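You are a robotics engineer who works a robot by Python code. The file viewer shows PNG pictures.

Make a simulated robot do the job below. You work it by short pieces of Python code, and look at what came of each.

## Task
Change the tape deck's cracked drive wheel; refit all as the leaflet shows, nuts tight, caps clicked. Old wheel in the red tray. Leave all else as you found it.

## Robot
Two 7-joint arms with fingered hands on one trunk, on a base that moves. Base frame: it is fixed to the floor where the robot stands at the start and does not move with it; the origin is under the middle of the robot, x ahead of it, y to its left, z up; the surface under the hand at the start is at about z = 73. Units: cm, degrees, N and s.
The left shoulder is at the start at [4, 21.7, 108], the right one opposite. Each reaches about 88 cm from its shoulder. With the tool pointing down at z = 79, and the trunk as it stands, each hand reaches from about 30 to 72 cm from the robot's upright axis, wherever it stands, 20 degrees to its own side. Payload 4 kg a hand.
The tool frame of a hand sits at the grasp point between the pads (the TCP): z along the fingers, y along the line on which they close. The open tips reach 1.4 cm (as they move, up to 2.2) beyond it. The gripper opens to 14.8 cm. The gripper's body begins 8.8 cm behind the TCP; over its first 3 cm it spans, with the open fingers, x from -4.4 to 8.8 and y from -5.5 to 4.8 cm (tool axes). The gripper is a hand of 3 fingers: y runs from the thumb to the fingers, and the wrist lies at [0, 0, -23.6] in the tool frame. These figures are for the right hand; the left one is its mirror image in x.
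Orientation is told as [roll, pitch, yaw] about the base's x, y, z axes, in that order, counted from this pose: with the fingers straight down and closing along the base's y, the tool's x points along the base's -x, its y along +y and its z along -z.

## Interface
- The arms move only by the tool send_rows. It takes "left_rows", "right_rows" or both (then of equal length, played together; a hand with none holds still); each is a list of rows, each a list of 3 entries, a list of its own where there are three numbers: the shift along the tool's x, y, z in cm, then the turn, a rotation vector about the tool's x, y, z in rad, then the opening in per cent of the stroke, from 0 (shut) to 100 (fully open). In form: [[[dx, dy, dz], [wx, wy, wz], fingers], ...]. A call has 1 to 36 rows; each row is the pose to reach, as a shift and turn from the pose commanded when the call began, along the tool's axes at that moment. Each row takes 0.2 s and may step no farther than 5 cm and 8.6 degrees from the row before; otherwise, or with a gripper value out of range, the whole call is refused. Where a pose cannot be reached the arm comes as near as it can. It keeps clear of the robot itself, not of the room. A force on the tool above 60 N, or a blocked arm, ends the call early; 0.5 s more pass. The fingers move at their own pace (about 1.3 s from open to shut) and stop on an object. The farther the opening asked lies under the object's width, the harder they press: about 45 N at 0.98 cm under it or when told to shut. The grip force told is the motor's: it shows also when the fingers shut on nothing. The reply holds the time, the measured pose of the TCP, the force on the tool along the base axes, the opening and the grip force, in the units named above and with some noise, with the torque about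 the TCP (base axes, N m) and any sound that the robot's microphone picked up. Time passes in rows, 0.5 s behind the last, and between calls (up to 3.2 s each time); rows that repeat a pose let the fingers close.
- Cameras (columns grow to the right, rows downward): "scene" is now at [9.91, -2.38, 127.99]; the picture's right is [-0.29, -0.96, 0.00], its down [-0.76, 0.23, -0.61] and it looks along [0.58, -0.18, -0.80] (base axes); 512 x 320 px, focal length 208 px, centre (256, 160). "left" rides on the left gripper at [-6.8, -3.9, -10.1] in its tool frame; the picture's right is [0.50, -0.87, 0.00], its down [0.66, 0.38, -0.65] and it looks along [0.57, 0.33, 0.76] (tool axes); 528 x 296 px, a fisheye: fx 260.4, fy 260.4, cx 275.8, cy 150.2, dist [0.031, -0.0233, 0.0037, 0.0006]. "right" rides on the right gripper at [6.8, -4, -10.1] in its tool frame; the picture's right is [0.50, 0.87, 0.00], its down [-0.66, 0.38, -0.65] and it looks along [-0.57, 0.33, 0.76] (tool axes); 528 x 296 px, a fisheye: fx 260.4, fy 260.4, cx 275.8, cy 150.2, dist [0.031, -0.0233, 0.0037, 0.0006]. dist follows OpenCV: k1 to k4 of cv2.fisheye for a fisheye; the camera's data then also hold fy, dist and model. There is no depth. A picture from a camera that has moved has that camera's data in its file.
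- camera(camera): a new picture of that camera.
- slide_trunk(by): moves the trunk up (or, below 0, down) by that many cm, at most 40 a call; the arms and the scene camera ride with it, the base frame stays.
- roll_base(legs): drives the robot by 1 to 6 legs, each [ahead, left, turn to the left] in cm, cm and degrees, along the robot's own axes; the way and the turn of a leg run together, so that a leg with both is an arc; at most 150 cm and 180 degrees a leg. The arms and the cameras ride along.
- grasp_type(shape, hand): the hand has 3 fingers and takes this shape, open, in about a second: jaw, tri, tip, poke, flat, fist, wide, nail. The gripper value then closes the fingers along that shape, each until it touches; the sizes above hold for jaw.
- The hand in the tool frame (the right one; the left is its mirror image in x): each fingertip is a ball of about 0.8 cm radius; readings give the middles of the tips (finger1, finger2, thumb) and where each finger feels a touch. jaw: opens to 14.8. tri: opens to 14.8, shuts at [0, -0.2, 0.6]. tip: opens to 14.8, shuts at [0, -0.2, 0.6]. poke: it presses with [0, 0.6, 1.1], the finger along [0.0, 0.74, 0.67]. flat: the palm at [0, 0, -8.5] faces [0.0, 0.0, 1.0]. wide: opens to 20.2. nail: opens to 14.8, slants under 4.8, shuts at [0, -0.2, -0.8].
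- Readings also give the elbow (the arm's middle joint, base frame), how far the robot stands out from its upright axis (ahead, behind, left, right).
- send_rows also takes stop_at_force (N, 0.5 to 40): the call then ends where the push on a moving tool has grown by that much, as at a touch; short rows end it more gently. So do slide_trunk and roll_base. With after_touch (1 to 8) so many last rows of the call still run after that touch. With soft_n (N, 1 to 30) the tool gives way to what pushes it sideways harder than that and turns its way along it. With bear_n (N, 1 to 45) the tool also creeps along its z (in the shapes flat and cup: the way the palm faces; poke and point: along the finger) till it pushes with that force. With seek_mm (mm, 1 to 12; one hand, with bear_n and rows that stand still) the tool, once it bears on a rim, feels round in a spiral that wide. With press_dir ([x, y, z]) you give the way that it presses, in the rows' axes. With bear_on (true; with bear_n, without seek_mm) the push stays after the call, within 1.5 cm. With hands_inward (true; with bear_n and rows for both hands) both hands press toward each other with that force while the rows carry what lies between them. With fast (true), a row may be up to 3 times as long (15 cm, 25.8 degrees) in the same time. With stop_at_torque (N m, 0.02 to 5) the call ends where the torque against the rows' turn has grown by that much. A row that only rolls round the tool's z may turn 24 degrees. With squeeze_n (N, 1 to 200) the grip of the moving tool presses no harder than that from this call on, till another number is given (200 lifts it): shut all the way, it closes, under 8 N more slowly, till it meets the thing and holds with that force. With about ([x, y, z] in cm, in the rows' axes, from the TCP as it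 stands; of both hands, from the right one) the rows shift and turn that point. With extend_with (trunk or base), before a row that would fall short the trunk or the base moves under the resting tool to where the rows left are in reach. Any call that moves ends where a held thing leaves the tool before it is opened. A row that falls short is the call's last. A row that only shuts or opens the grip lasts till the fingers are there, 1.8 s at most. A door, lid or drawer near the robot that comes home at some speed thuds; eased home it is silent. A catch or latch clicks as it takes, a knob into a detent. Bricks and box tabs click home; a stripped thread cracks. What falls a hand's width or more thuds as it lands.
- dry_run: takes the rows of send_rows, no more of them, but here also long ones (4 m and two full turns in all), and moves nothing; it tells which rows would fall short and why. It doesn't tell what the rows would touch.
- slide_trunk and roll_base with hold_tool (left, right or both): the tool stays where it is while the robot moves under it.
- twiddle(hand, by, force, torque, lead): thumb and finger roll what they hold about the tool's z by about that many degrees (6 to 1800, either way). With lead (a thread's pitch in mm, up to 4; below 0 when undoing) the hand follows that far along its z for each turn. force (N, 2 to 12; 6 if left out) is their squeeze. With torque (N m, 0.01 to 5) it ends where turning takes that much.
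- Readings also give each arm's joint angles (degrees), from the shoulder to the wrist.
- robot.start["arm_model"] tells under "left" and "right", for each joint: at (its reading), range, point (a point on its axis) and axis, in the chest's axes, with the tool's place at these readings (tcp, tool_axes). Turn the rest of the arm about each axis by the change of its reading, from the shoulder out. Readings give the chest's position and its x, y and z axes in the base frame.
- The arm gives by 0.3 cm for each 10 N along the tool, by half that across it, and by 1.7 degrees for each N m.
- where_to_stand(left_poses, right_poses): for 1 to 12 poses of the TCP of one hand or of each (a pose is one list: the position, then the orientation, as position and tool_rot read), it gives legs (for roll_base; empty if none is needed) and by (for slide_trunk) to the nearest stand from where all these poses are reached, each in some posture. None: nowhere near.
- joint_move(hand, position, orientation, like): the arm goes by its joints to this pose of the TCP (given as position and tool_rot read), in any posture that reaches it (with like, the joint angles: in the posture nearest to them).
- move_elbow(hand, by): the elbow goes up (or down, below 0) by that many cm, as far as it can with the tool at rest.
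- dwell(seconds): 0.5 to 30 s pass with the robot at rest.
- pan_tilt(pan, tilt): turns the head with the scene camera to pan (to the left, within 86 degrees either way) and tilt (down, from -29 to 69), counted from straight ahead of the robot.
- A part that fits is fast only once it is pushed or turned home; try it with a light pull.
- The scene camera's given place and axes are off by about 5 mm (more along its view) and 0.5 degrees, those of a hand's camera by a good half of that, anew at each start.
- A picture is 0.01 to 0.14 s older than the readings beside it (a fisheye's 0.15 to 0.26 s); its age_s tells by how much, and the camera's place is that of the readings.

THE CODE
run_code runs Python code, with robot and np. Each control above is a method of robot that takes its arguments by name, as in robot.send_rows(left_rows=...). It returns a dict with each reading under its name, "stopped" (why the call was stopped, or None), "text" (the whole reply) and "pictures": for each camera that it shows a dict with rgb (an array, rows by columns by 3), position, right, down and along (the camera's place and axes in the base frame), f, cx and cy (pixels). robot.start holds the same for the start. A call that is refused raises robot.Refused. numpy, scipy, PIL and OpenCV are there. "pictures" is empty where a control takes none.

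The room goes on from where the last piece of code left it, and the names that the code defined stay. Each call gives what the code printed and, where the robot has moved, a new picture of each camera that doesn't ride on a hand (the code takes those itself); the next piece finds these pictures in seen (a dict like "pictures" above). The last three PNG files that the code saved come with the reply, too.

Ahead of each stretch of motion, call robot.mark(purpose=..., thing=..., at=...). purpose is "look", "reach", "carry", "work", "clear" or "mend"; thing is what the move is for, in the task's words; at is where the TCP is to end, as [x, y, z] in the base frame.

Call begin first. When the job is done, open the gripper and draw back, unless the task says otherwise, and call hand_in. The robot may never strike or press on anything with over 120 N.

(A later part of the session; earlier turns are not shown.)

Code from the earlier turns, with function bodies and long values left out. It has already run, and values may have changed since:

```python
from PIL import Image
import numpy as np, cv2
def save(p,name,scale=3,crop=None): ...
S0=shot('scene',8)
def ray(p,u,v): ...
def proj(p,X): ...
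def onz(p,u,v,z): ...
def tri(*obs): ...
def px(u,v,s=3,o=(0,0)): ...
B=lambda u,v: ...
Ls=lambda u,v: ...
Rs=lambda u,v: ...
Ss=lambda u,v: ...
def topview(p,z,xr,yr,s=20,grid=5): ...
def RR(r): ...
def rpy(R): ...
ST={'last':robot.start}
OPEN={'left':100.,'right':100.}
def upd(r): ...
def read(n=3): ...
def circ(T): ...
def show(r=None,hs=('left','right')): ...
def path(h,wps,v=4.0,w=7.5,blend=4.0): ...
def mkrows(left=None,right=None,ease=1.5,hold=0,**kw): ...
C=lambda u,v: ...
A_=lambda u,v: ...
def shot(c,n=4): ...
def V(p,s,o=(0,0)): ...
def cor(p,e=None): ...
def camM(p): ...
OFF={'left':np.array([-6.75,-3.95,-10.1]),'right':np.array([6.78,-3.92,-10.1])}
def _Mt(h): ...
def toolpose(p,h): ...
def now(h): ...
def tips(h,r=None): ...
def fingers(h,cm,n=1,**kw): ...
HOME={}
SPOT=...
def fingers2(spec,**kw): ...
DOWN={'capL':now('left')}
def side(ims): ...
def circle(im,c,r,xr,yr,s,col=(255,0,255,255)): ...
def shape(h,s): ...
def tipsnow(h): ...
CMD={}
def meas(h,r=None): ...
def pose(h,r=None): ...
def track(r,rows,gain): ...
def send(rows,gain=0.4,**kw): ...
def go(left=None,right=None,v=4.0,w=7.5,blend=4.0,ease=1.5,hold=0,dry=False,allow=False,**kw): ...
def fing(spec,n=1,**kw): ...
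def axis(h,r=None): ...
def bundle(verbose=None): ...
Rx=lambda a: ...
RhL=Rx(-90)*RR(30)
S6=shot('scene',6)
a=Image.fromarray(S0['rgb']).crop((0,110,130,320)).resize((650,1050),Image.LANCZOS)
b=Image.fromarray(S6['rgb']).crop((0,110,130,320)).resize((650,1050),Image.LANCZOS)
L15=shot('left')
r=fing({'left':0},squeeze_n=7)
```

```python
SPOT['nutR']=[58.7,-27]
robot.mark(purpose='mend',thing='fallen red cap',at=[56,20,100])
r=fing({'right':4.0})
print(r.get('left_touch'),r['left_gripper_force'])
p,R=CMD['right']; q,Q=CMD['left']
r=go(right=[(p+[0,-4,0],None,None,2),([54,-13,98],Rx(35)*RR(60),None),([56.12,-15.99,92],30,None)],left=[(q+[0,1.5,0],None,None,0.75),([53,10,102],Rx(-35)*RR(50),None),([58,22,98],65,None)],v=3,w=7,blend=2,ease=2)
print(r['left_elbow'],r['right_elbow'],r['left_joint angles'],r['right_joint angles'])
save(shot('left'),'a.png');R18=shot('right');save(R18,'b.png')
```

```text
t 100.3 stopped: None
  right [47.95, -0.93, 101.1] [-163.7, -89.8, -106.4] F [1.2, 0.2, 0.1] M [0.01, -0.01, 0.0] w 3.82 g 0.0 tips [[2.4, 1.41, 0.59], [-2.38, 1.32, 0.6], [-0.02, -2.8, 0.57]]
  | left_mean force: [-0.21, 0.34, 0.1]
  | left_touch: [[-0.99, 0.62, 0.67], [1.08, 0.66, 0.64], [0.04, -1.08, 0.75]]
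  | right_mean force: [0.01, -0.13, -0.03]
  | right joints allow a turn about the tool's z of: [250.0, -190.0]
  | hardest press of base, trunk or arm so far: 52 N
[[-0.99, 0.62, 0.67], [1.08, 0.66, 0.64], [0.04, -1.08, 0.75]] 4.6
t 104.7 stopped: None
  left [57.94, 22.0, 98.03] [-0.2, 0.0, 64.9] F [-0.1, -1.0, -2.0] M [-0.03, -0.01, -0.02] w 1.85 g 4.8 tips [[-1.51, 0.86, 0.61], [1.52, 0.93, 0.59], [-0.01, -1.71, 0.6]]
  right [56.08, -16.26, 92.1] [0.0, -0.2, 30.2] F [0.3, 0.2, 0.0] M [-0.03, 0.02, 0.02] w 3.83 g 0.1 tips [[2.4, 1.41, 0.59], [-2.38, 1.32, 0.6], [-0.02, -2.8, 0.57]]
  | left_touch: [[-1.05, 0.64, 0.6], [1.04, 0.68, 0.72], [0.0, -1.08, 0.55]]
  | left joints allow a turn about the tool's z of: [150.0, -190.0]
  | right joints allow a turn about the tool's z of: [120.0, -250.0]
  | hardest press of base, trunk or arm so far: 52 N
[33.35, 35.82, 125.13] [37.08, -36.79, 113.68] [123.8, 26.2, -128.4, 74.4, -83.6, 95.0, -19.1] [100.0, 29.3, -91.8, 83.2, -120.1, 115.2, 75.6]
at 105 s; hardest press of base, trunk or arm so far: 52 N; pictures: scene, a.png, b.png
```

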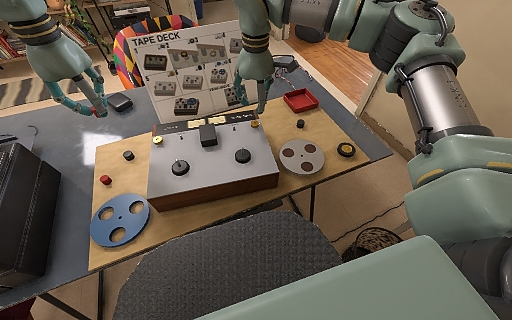

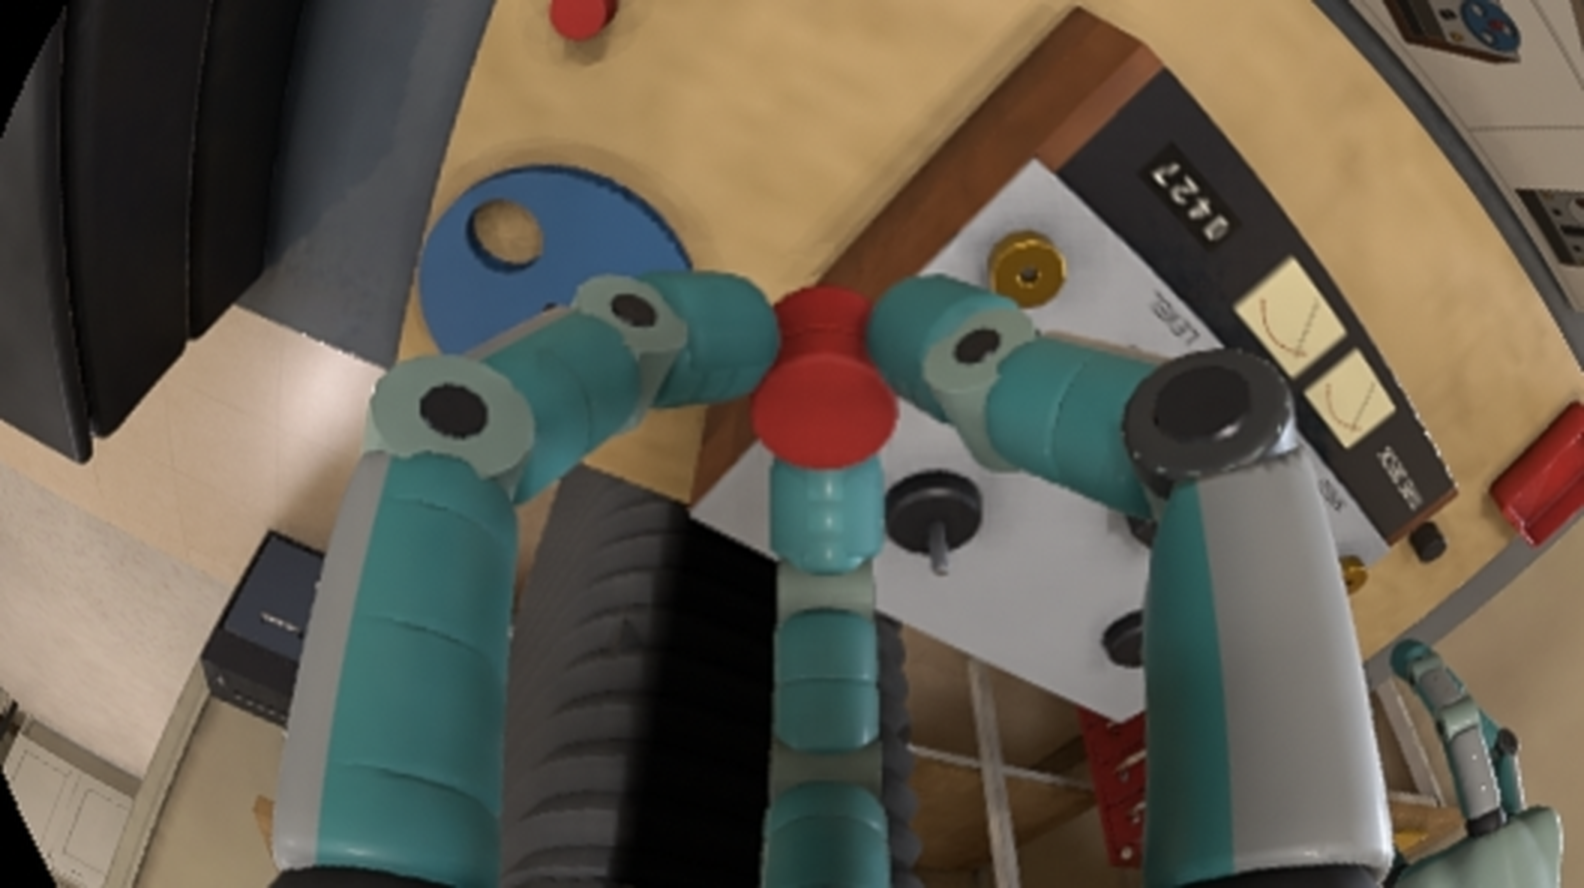

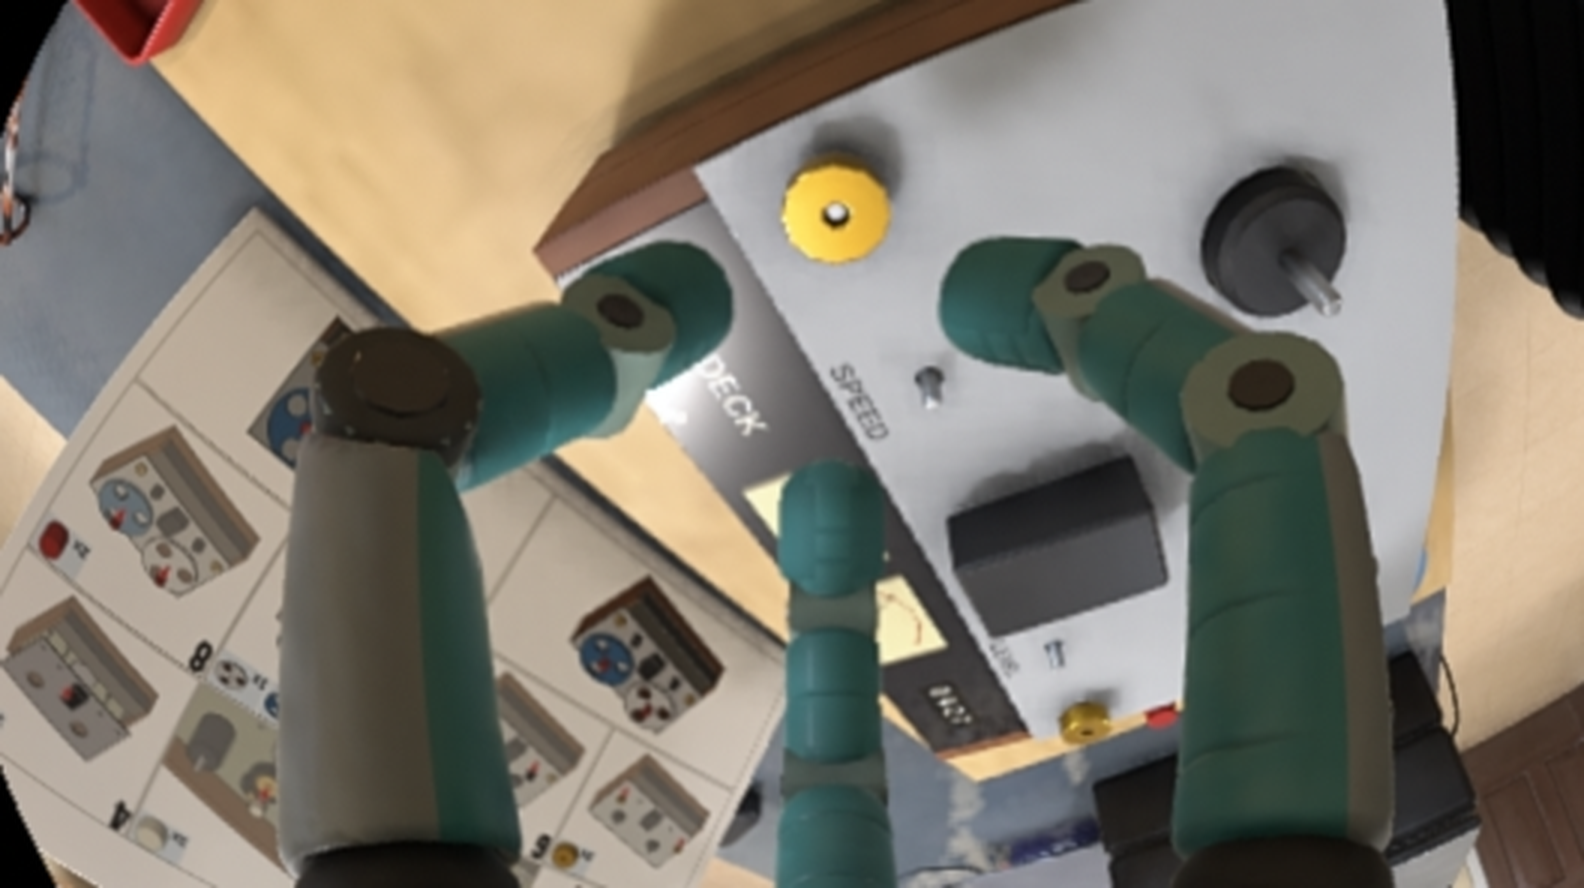

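```python
print(onz(cor(R18),*px(836,214),84.45))
robot.mark(purpose='carry',thing='second red cap',at=SPOT['capR']+[76.2])
r=go(left=[(SPOT['capR']+[88],65,None),(SPOT['capR']+[77.2],65,None)],right=[([56.12,-15.99,87],30,4.0)],v=3,blend=4,ease=2)
print(r['left_elbow'])
r=go(left=[(SPOT['capR']+[74.8],65,None)],v=0.25,ease=0,stop_at_force=2.5)
axis('left'); save(shot('left'),'a.png'); R19=shot('right'); save(R19,'b.png')
```

```text
[ 56.13755903 -16.00667117  84.45      ]
t 107.5 stopped: None
  left [62.13, 33.41, 77.13] [-0.3, 0.0, 64.9] F [-0.4, 0.3, -1.1] M [-0.01, 0.03, 0.01] w 1.73 g 4.7 tips [[-1.49, 0.77, 0.64], [1.52, 0.93, 0.59], [-0.01, -1.71, 0.6]]
  right [56.1, -16.19, 87.16] [0.0, -0.1, 30.2] F [-1.0, 0.5, -0.7] M [0.0, 0.01, 0.0] w 3.83 g 0.0 tips [[2.4, 1.41, 0.59], [-2.38, 1.32, 0.6], [-0.02, -2.8, 0.57]]
  | left_touch: [[-1.02, 0.58, 0.54], [1.07, 0.71, 0.68], [0.03, -1.14, 0.69]]
  | left joints allow a turn about the tool's z of: [140.0, -200.0]
  | right joints allow a turn about the tool's z of: [110.0, -250.0]
  | hardest press of base, trunk or arm so far: 52 N
[35.81, 39.68, 110.4]
t 109.3 stopped: stopped in row 6 (left hand): the force on the tool changed by as much as was asked; the commanded pose now lies on the row's line, as far along as the tool got
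  left [62.13, 33.44, 76.34] [-0.3, 0.0, 64.9] F [-0.5, 0.1, 0.7] M [0.01, -0.02, -0.03] w 1.72 g 5.7 tips [[-1.49, 0.91, 0.58], [1.52, 0.93, 0.59], [0.01, -1.66, 0.59]]
  | left_touch: [[-0.98, 0.63, 0.56], [1.11, 0.72, 0.68], [0.1, -1.0, 0.56]]
  | left joints allow a turn about the tool's z of: [140.0, -200.0]
  | hardest press of base, trunk or arm so far: 52 N
  | stopped in row 6 (left hand): the force on the tool changed by as much as was asked; the commanded pose now lies on the row's line, as far along as the tool got
left TCP [62.16 33.4  76.34] [-0.2  0.  64.9] centre in tool [0.02 0.07] dia 1.86 axis [62.09 33.41 75.75]
at 109 s; hardest press of base, trunk or arm so far: 52 N; pictures: scene, a.png, b.png
```

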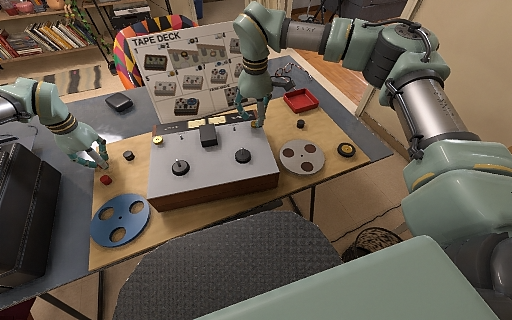

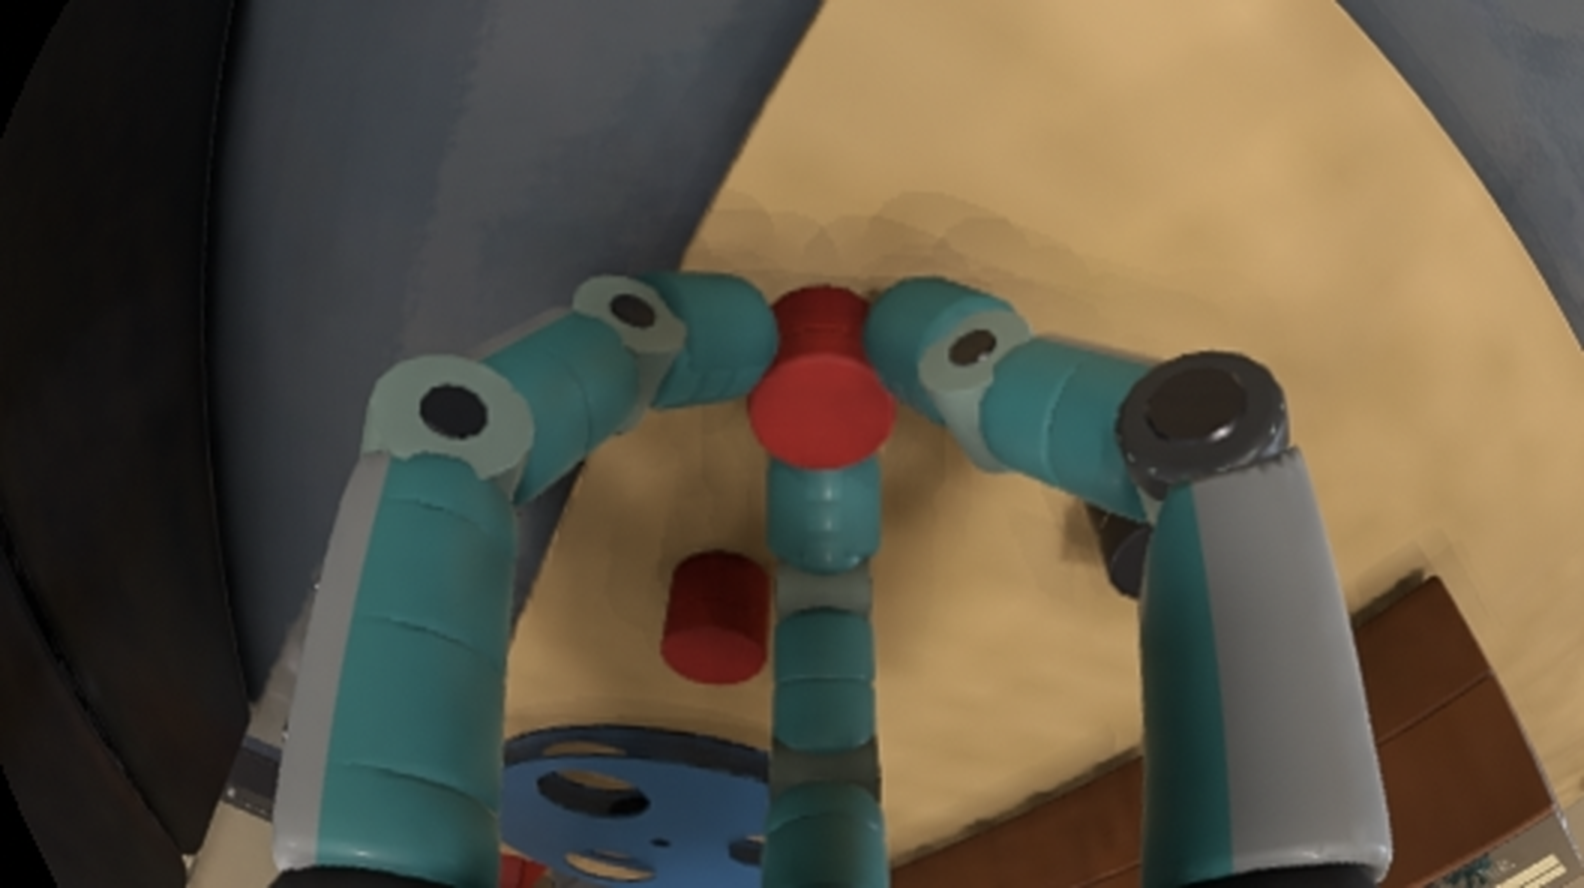

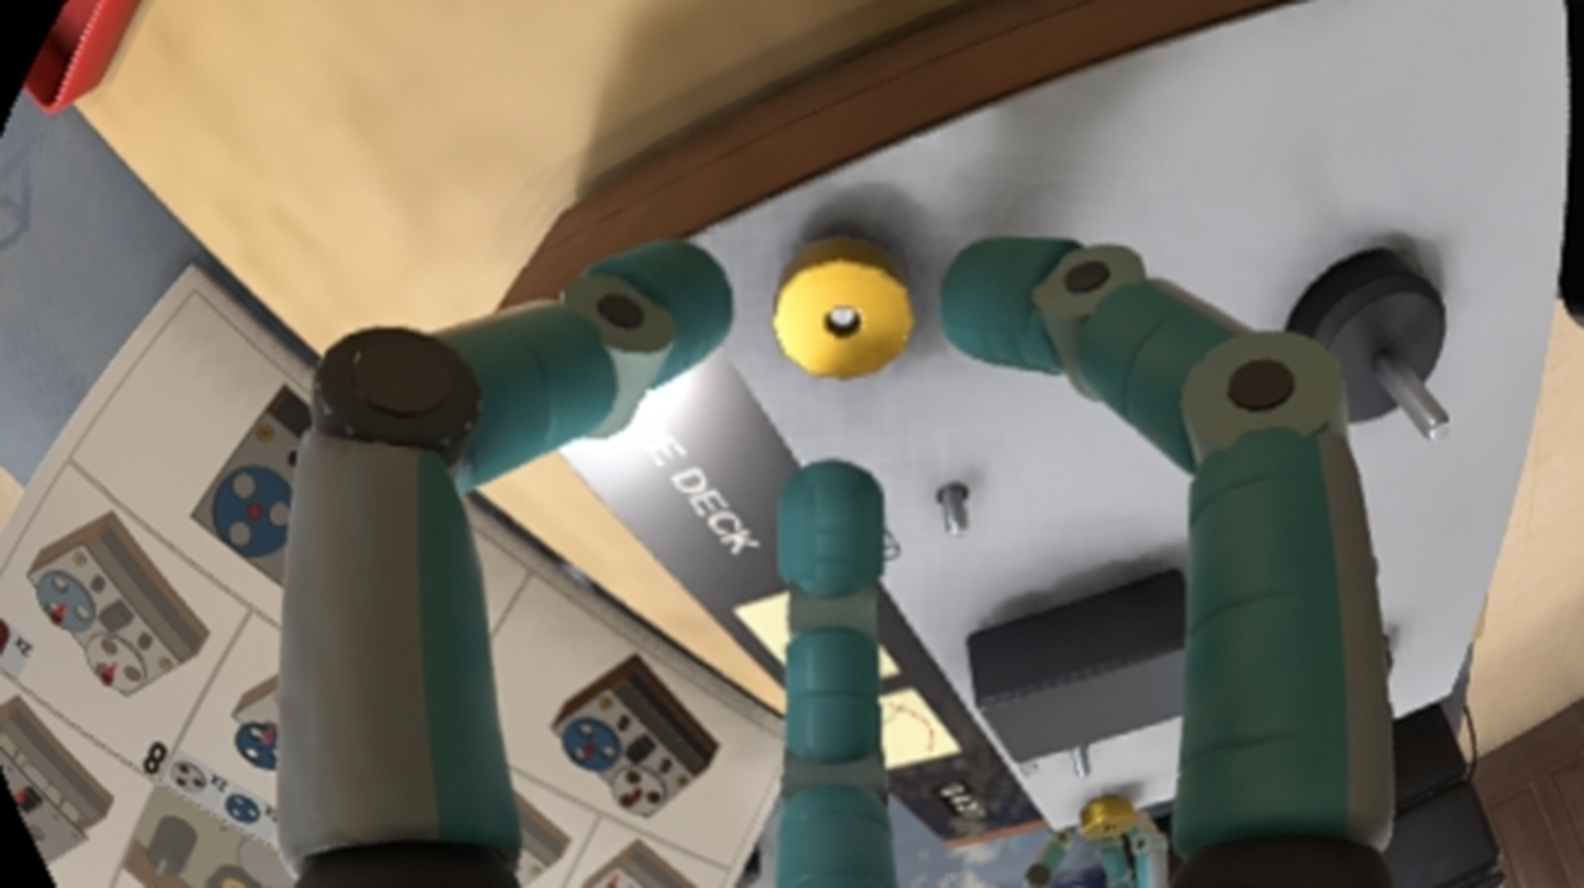

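```python
DOWN['capR']=meas('left')
print(onz(cor(R19),*px(843,319),84.45))
robot.mark(purpose='clear',thing='second red cap',at=[62,33.3,82])
fing({'left':3.9})
CMD['right']=meas('right')
p,R=CMD['left']
robot.mark(purpose='reach',thing='brass nuts',at=[56.12,-15.99,84.65])
r=go(left=[(p+[0,0,12.5],None,None),([58.01,13.2,89.5],65,4.0),([58.01,13.2,87],65,4.0)],right=[([56.12,-15.99,84.65],30,None)],v=3,blend=3,ease=2,hold=1)
print(meas('right')[0],meas('left')[0])
R20=shot('right'); L20=shot('left'); save(R20,'a.png'); save(L20,'b.png')
```

```text
[ 56.24219029 -15.89416319  84.45      ]
t 110.5 stopped: None
  left [62.12, 33.44, 76.33] [-0.3, 0.0, 64.9] F [-0.4, -0.6, -0.2] M [0.01, 0.01, 0.03] w 3.83 g 0.1 tips [[-2.44, 1.36, 0.59], [2.37, 1.43, 0.58], [-0.03, -2.65, 0.62]]
  | left_mean force: [0.01, -0.05, 0.22]
  | right_mean force: [0.09, 0.17, -0.03]
  | left joints allow a turn about the tool's z of: [140.0, -200.0]
  | hardest press of base, trunk or arm so far: 52 N
t 113.7 stopped: None
  left [57.88, 13.13, 86.85] [0.3, -0.1, 64.9] F [-0.1, 0.7, -0.2] M [-0.02, 0.01, 0.03] w 3.91 g 0.0 tips [[-2.44, 1.36, 0.59], [2.37, 1.43, 0.58], [-0.07, -2.82, 0.58]]
  right [56.0, -16.11, 84.68] [0.1, 0.0, 30.3] F [0.0, -0.3, -1.1] M [-0.01, 0.0, 0.03] w 3.83 g 0.1 tips [[2.4, 1.41, 0.59], [-2.38, 1.32, 0.6], [-0.02, -2.8, 0.57]]
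  | left joints allow a turn about the tool's z of: [170.0, -170.0]
  | right joints allow a turn about the tool's z of: [110.0, -250.0]
  | hardest press of base, trunk or arm so far: 52 N
[ 56.05470124 -16.08612046  84.71127272] [57.84597095 13.11113683 86.87021134]
at 114 s; hardest press of base, trunk or arm so far: 52 N; pictures: scene, a.png, b.png
```

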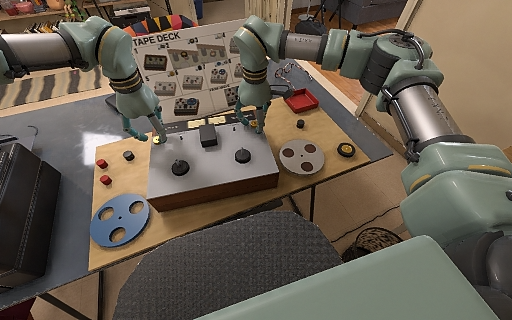

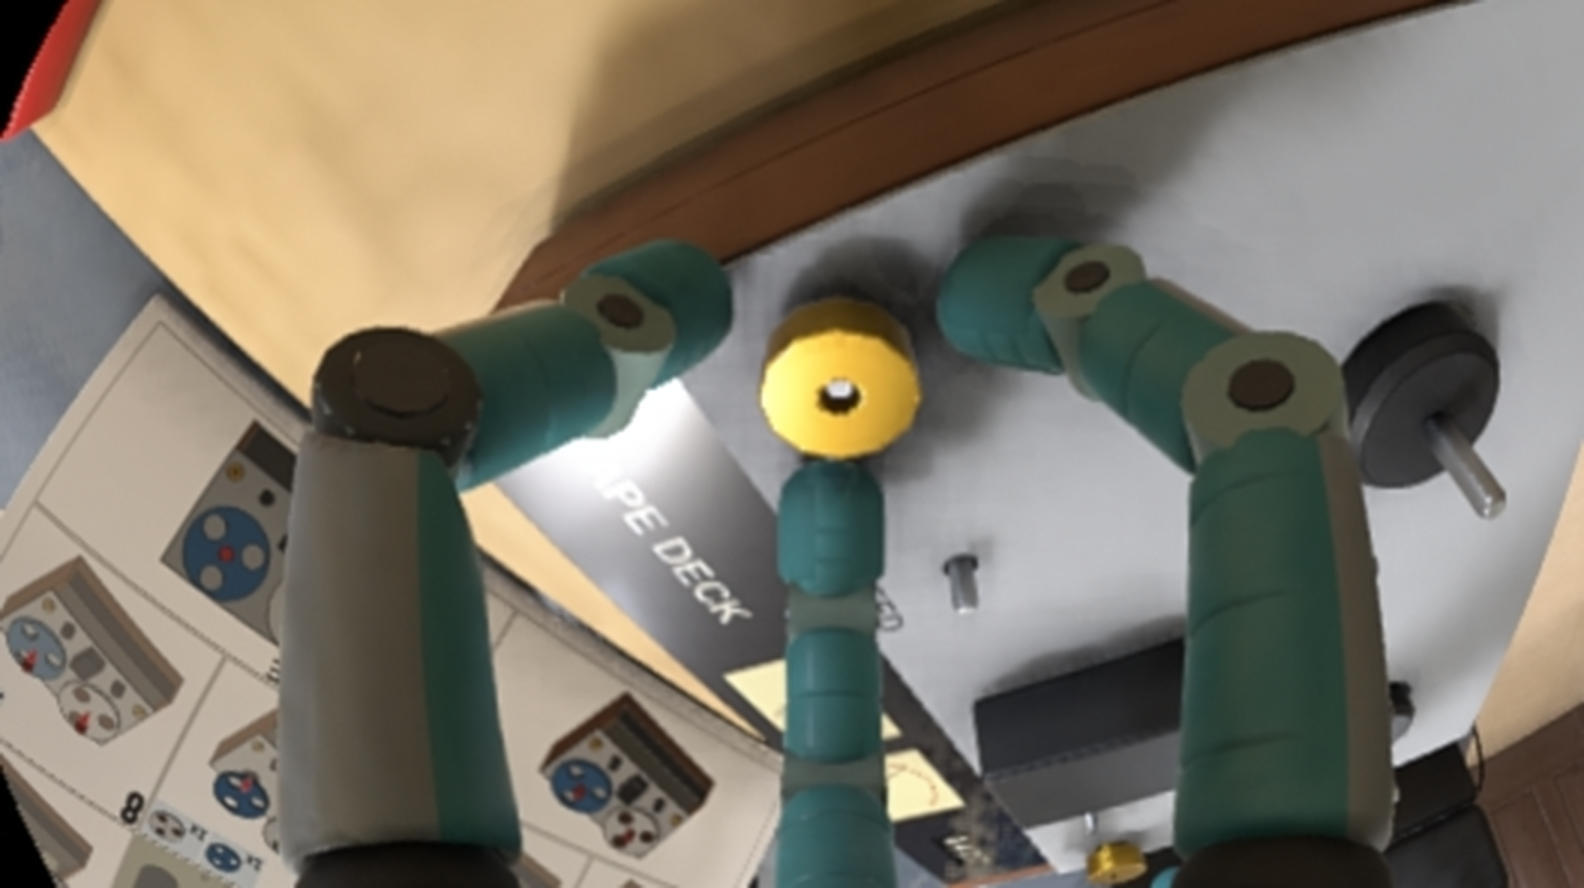

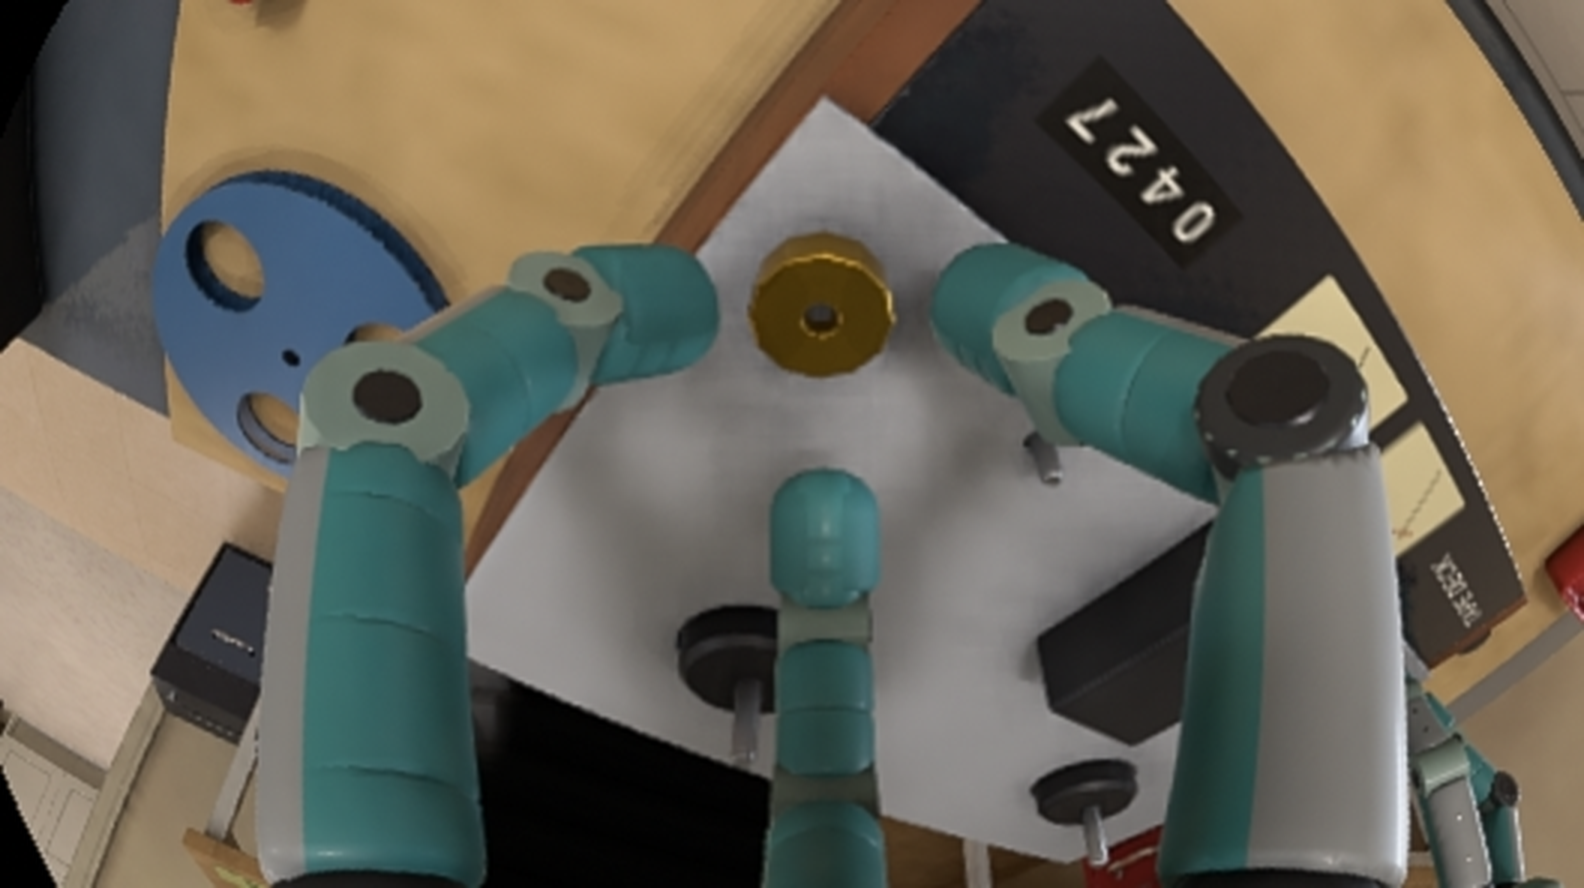

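```python
HOME['nutR']=meas('right')
robot.mark(purpose='work',thing='right brass nut',at=[56.1,-16.05,84.8])
r=upd(robot.twiddle(hand='right',by=-360,force=8,lead=-1.0)); show(r,['right'])
R21=shot('right'); L21=shot('left'); 
side([Image.fromarray(p['rgb']).crop((220,70,340,180)).resize((840,770),Image.LANCZOS) for p in (R20,R21)]).save('a.png'); print(meas('right')[0])
```

```text
t 138.8 stopped: None
  right [55.95, -15.84, 84.73] [-0.1, -0.1, -150.3] F [0.4, -0.6, -0.4] M [0.0, 0.0, 0.0] w 2.91 g 0.1 tips [[2.0, 1.11, 0.66], [-2.01, 1.08, 0.59], [-0.04, -2.33, 0.61]]
  | left_mean force: [-0.21, -0.01, 0.12]
  | right_mean force: [0.53, -0.11, -0.37]
  | hardest press of base, trunk or arm so far: 52 N
  | fingers rolled: -360.0
  | strokes: 3
[ 56.05124336 -15.77722308  84.76292759]
at 139 s; hardest press of base, trunk or arm so far: 52 N; pictures: scene, a.png
```

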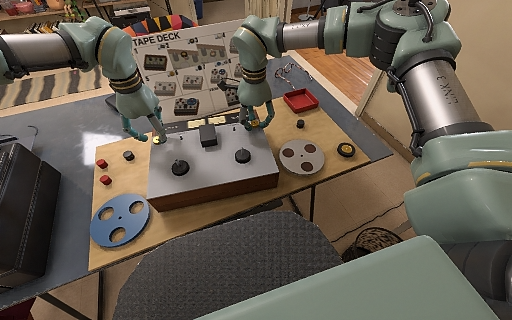

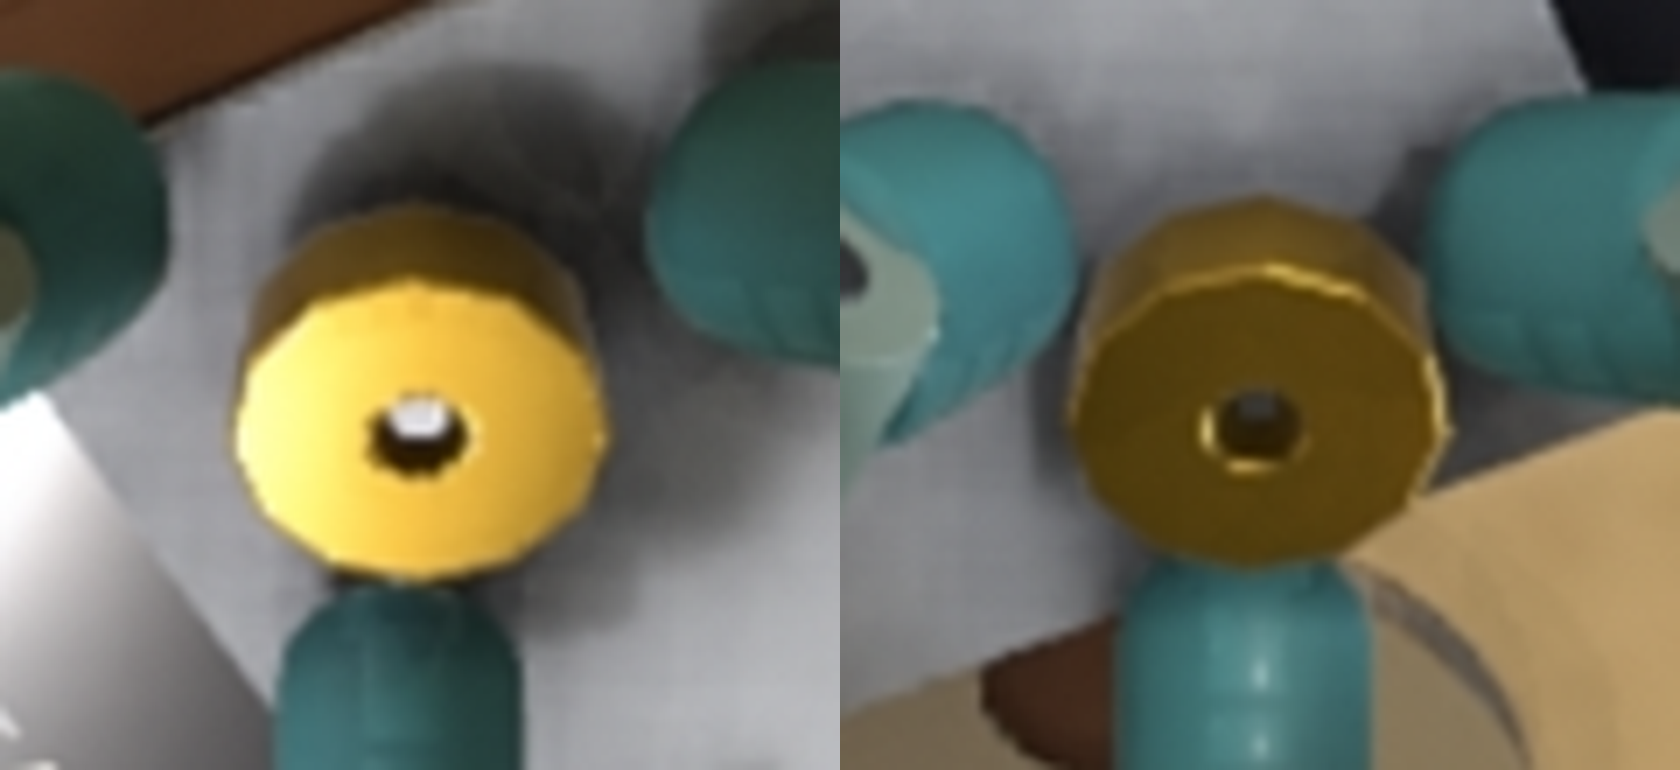

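```python
print(ST['last']['text'])
save(R21,'a.png'); save(L21,'b.png',8,(380,150,528,296))
side([Image.fromarray(p['rgb']).crop((265,117,295,147)).resize((810,810),Image.BICUBIC) for p in (R20,R21)]).save('c.png')
```

```text
time_s: 138.8
left_position: [57.85, 13.17, 86.8]
left_tool_rot: [0.3, -0.1, 64.9]
left_wrist_force: [-0.4, 0.2, -0.1]
left_mean force: [-0.21, -0.01, 0.12]
left_moment: [-0.03, 0.0, -0.04]
left_width: 3.91
left_gripper_force: 0.1
left_shape: tip
left_fingertips: [[-2.44, 1.36, 0.59], [2.37, 1.43, 0.58], [-0.07, -2.82, 0.58]]
left_joint angles: [107.9, 20.3, -117.9, 77.5, -94.0, 87.9, -0.9]
left_elbow: [37.9, 31.42, 117.4]
right_position: [55.95, -15.84, 84.73]
right_tool_rot: [-0.1, -0.1, -150.3]
right_wrist_force: [0.4, -0.6, -0.4]
right_mean force: [0.53, -0.11, -0.37]
right_moment: [0.0, 0.0, 0.0]
right_width: 2.91
right_gripper_force: 0.1
right_shape: tip
right_fingertips: [[2.0, 1.11, 0.66], [-2.01, 1.08, 0.59], [-0.04, -2.33, 0.61]]
right_joint angles: [102.9, 27.5, -110.8, 84.8, -104.2, 91.5, -93.1]
right_elbow: [36.89, -35.92, 114.53]
trunk travel left (down, up): [-25.0, 25.6]
robot x, y, heading: [0.14, 0.2, -0.2]
stands out: [67.1, 27.6, 39.8, 43.8]
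chest position: [0.63, 0.05, 108.01]
chest axes: [[1.0, 0.0, -0.0054], [0.0, 1.0, 0.0002], [0.0054, -0.0002, 1.0]]
head pan, tilt: [-17.0, 52.4]
hardest press of base, trunk or arm so far: 52 N
fingers rolled: -360.0
strokes: 3
at 139 s; hardest press of base, trunk or arm so far: 52 N; pictures: a.png, b.png, c.png
```

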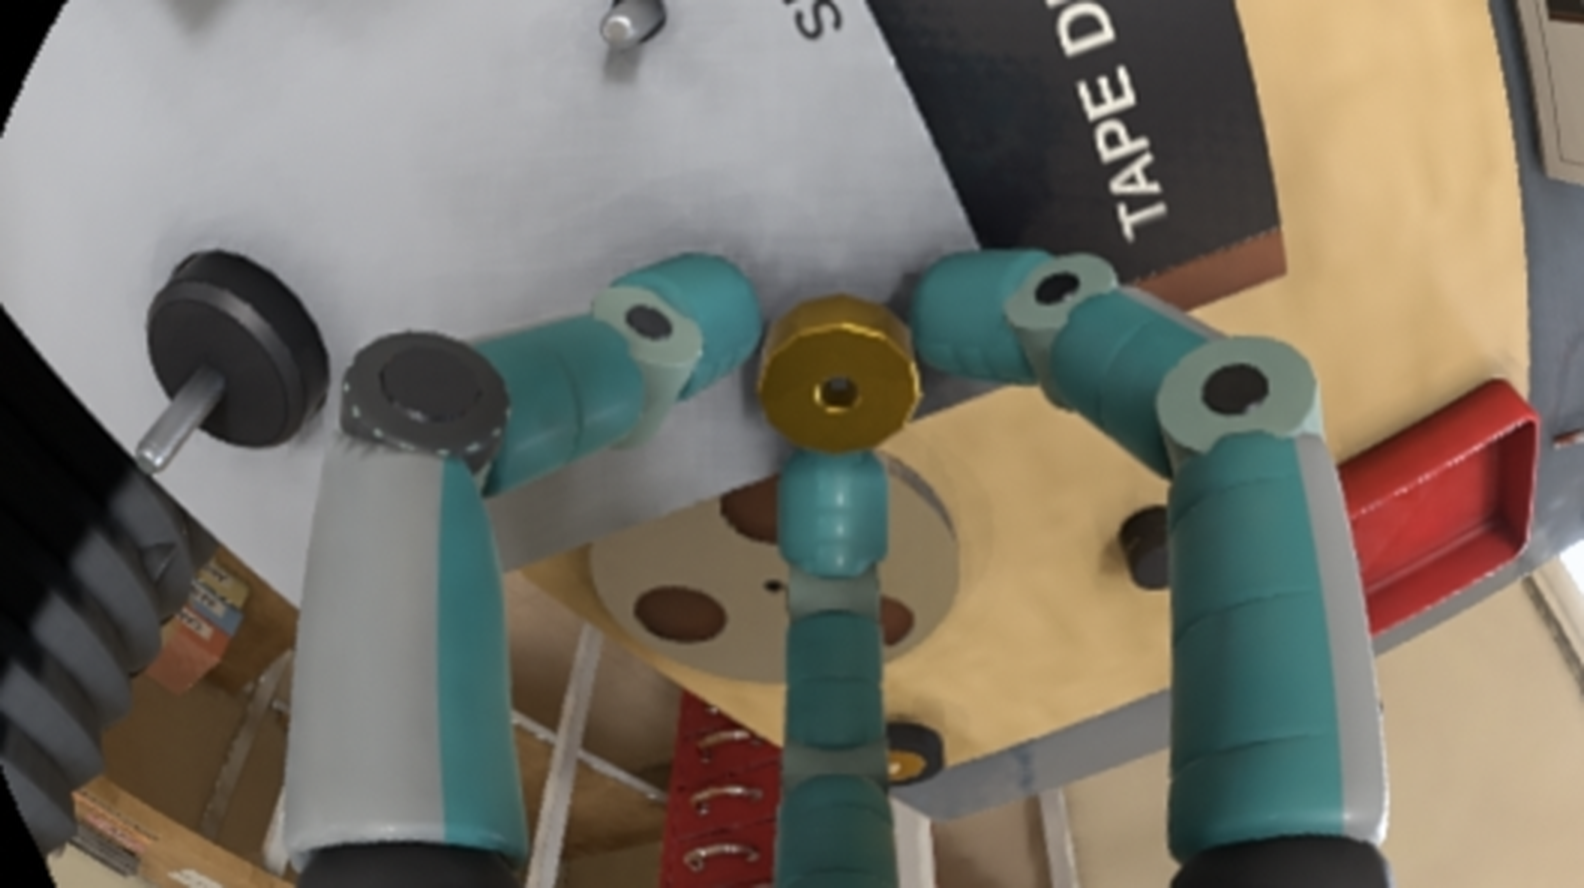

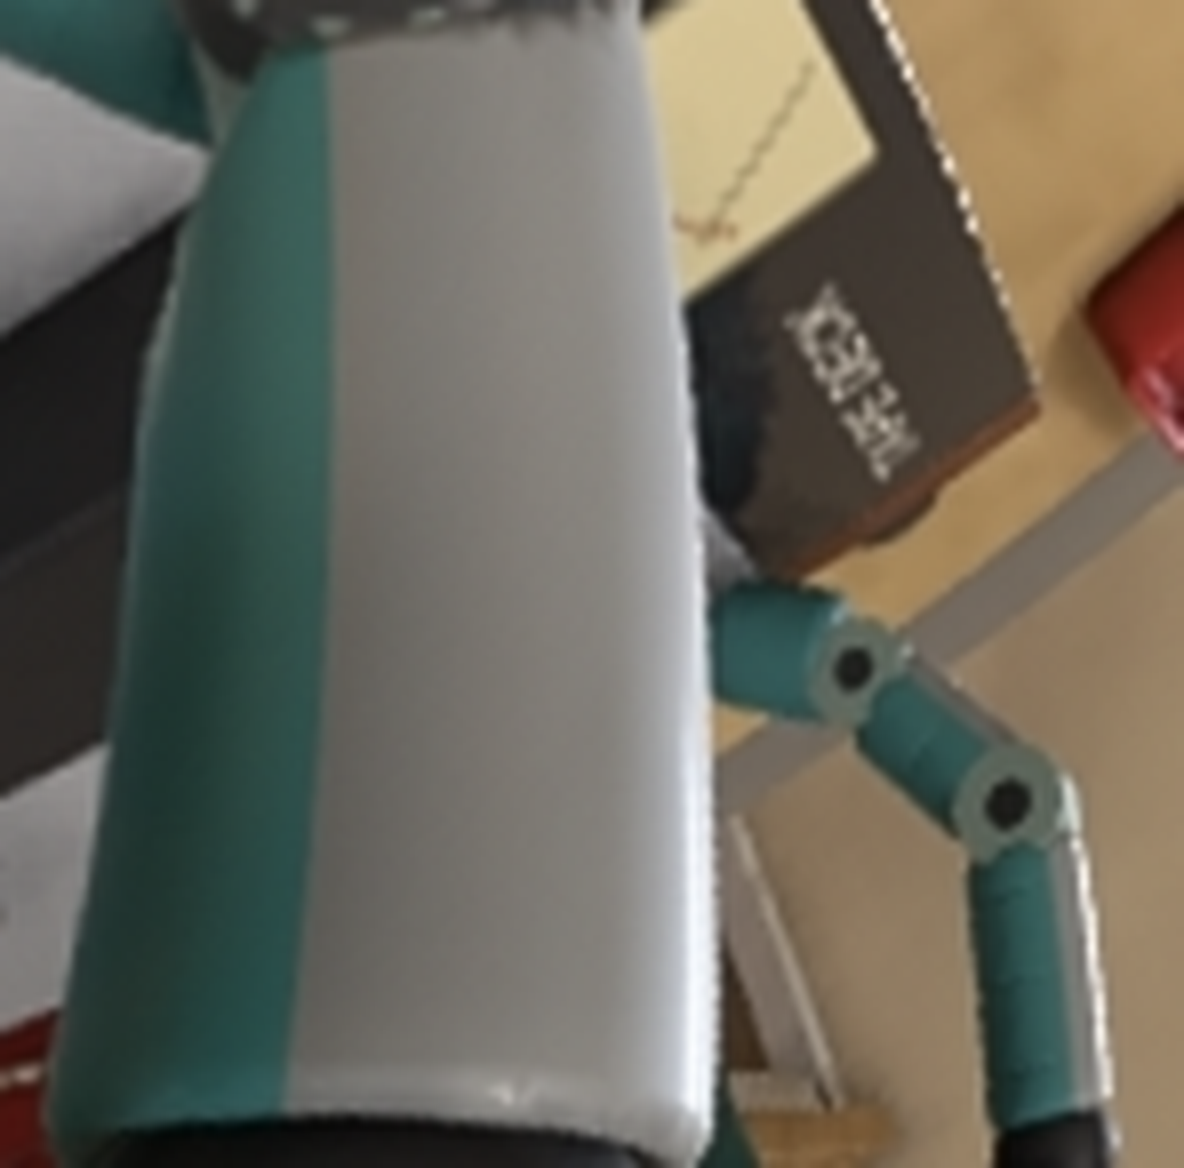

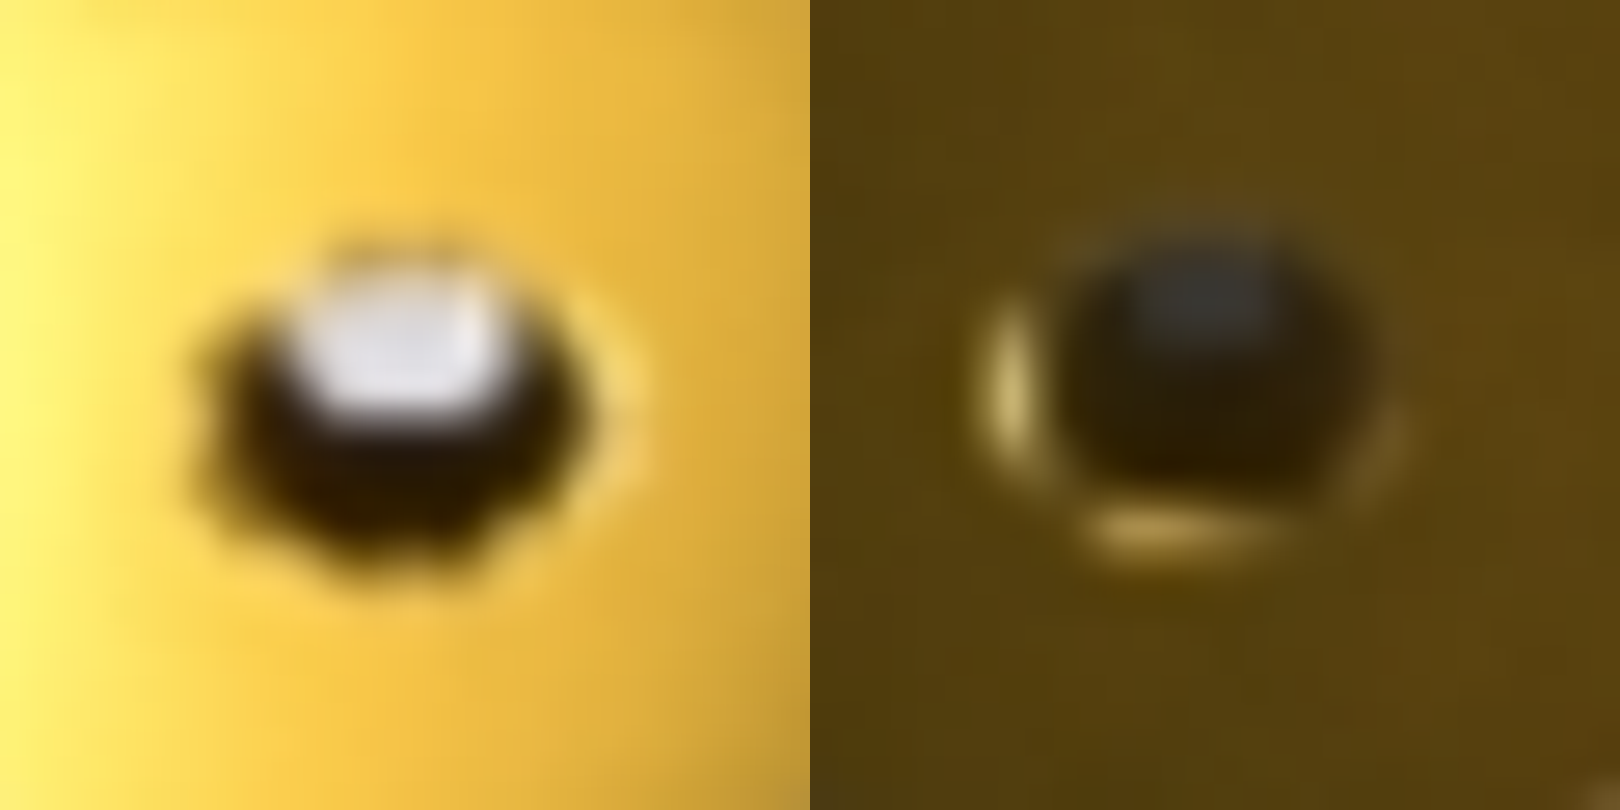

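```python
import datetime; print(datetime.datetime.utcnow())
print('left nut',onz(cor(L20),*px(821,318),84.45))
OPEN['right']=100*2.91/14.8
for h in OFF: CMD[h]=meas(h)
def rollrows(h,deg,n,dpos=(0,0,0),o=None,start=None):
    """rows that turn about the tool's z by deg in n rows (eased), shifting by dpos (base frame); start=(shift in tool axes, angle)"""
    p,R=CMD[h]; d=R.inv().apply(np.array(dpos,float)); d0,a0=start if start is not None else (np.zeros(3),0.)
    e=1.0 if n>3 else 0; tt=np.arange(1,n+1.)
    S=np.where(tt<e+1e-9,tt**2/2,np.where(tt>n-e,(n-e)-(n-tt)**2/2,tt-e/2))/(n-e) if e else tt/n
    o=OPEN[h] if o is None else o
    return [[(d0+d*s).round(3).tolist(),[0,0,round(float(np.radians(a0+deg*s)),5)],float(o)] for s in S],(d0+d,a0+deg)
pc=lambda cm:100*cm/14.8
# right: j7 -93 -> +135 ; left: j7 -1 -> -135 (turning about tool z, positive = clockwise from above)
pr,_=CMD['right']; pl,_=CMD['left']
rr,_=rollrows('right',228,11,np.array([56.1,-15.98,84.8])-pr,pc(3.5))
rl,_=rollrows('left',134,11,np.array([58.02,13.2,84.68])-pl,pc(3.9))
robot.mark(purpose='reach',thing='brass nuts',at=[58.02,13.2,84.68])
r=send(dict(left_rows=rl,right_rows=rr),gain=0.4)
print(r['left_joint angles'],r['right_joint angles'],r['left_elbow'],r['right_elbow'])
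L22=shot('left');R22=shot('right')
side([Image.fromarray(p['rgb']).crop((200,60,360,200)).resize((800,700),Image.LANCZOS) for p in (L22,R22)]).save('a.png')
```

```text
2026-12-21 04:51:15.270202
left nut [57.86509098 13.23712032 84.45      ]
Traceback (most recent call last):
  File "code47", line 19, in <module>
    r=send(dict(left_rows=rl,right_rows=rr),gain=0.4)
  File "code23", line 16, in send
    r=upd(robot.send_rows(**rows,**kw))
          ~~~~~~~~~~~~~~~^^^^^^^^^^^^^
Refused: row 2 steps farther than a row can; nothing moved
at 139 s; hardest press of base, trunk or arm so far: 52 N; pictures: scene
```

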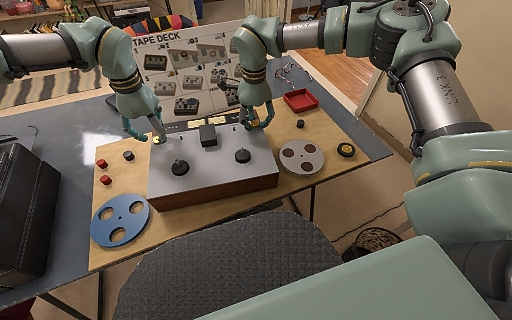

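```python
rr,_=rollrows('right',228,13,np.array([56.1,-15.98,84.8])-pr,pc(3.5))
dl=np.array([57.93,13.21,84.68])-pl
a,s=rollrows('left',24,3,dl,pc(3.9)); b,_=rollrows('left',110,10,o=pc(3.9),start=s)
try:
    r=send(dict(left_rows=a+b,right_rows=rr),gain=0.4)
except robot.Refused as e:
    print('refused',e)
    a2,s2=rollrows('right',8,1,np.array([56.1,-15.98,84.8])-pr,pc(3.5)); b2,_=rollrows('right',220,12,o=pc(3.5),start=s2)
    r=send(dict(left_rows=a+b,right_rows=a2+b2),gain=0.4)
print(r['left_joint angles'],r['right_joint angles'],r['left_elbow'],r['right_elbow'])
L22=shot('left');R22=shot('right')
side([Image.fromarray(p['rgb']).crop((200,60,360,200)).resize((800,700),Image.LANCZOS) for p in (L22,R22)]).save('a.png')
```

```text
t 141.9 stopped: None
  left [58.0, 13.23, 84.69] [-0.2, 0.6, -69.2] F [0.6, -0.8, -0.5] M [0.01, 0.02, -0.01] w 3.82 g 0.0 tips [[-2.44, 1.36, 0.59], [2.37, 1.43, 0.58], [0.01, -2.74, 0.65]]
  right [55.99, -16.17, 84.8] [0.1, 0.2, -18.3] F [0.6, 0.3, -0.4] M [0.03, 0.02, 0.0] w 3.52 g 0.0 tips [[2.15, 1.29, 0.61], [-2.15, 1.29, 0.6], [-0.07, -2.61, 0.58]]
  | left joints allow a turn about the tool's z of: [30.0, -310.0]
  | right joints allow a turn about the tool's z of: [60.0, -300.0]
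  | hardest press of base, trunk or arm so far: 52 N
[106.5, 19.8, -119.7, 77.4, -93.4, 84.9, -133.8] [90.9, 29.8, -90.1, 84.8, -124.7, 109.8, 128.0] [38.19, 31.62, 116.31] [36.93, -37.6, 108.59]
at 142 s; hardest press of base, trunk or arm so far: 52 N; pictures: scene, a.png
```

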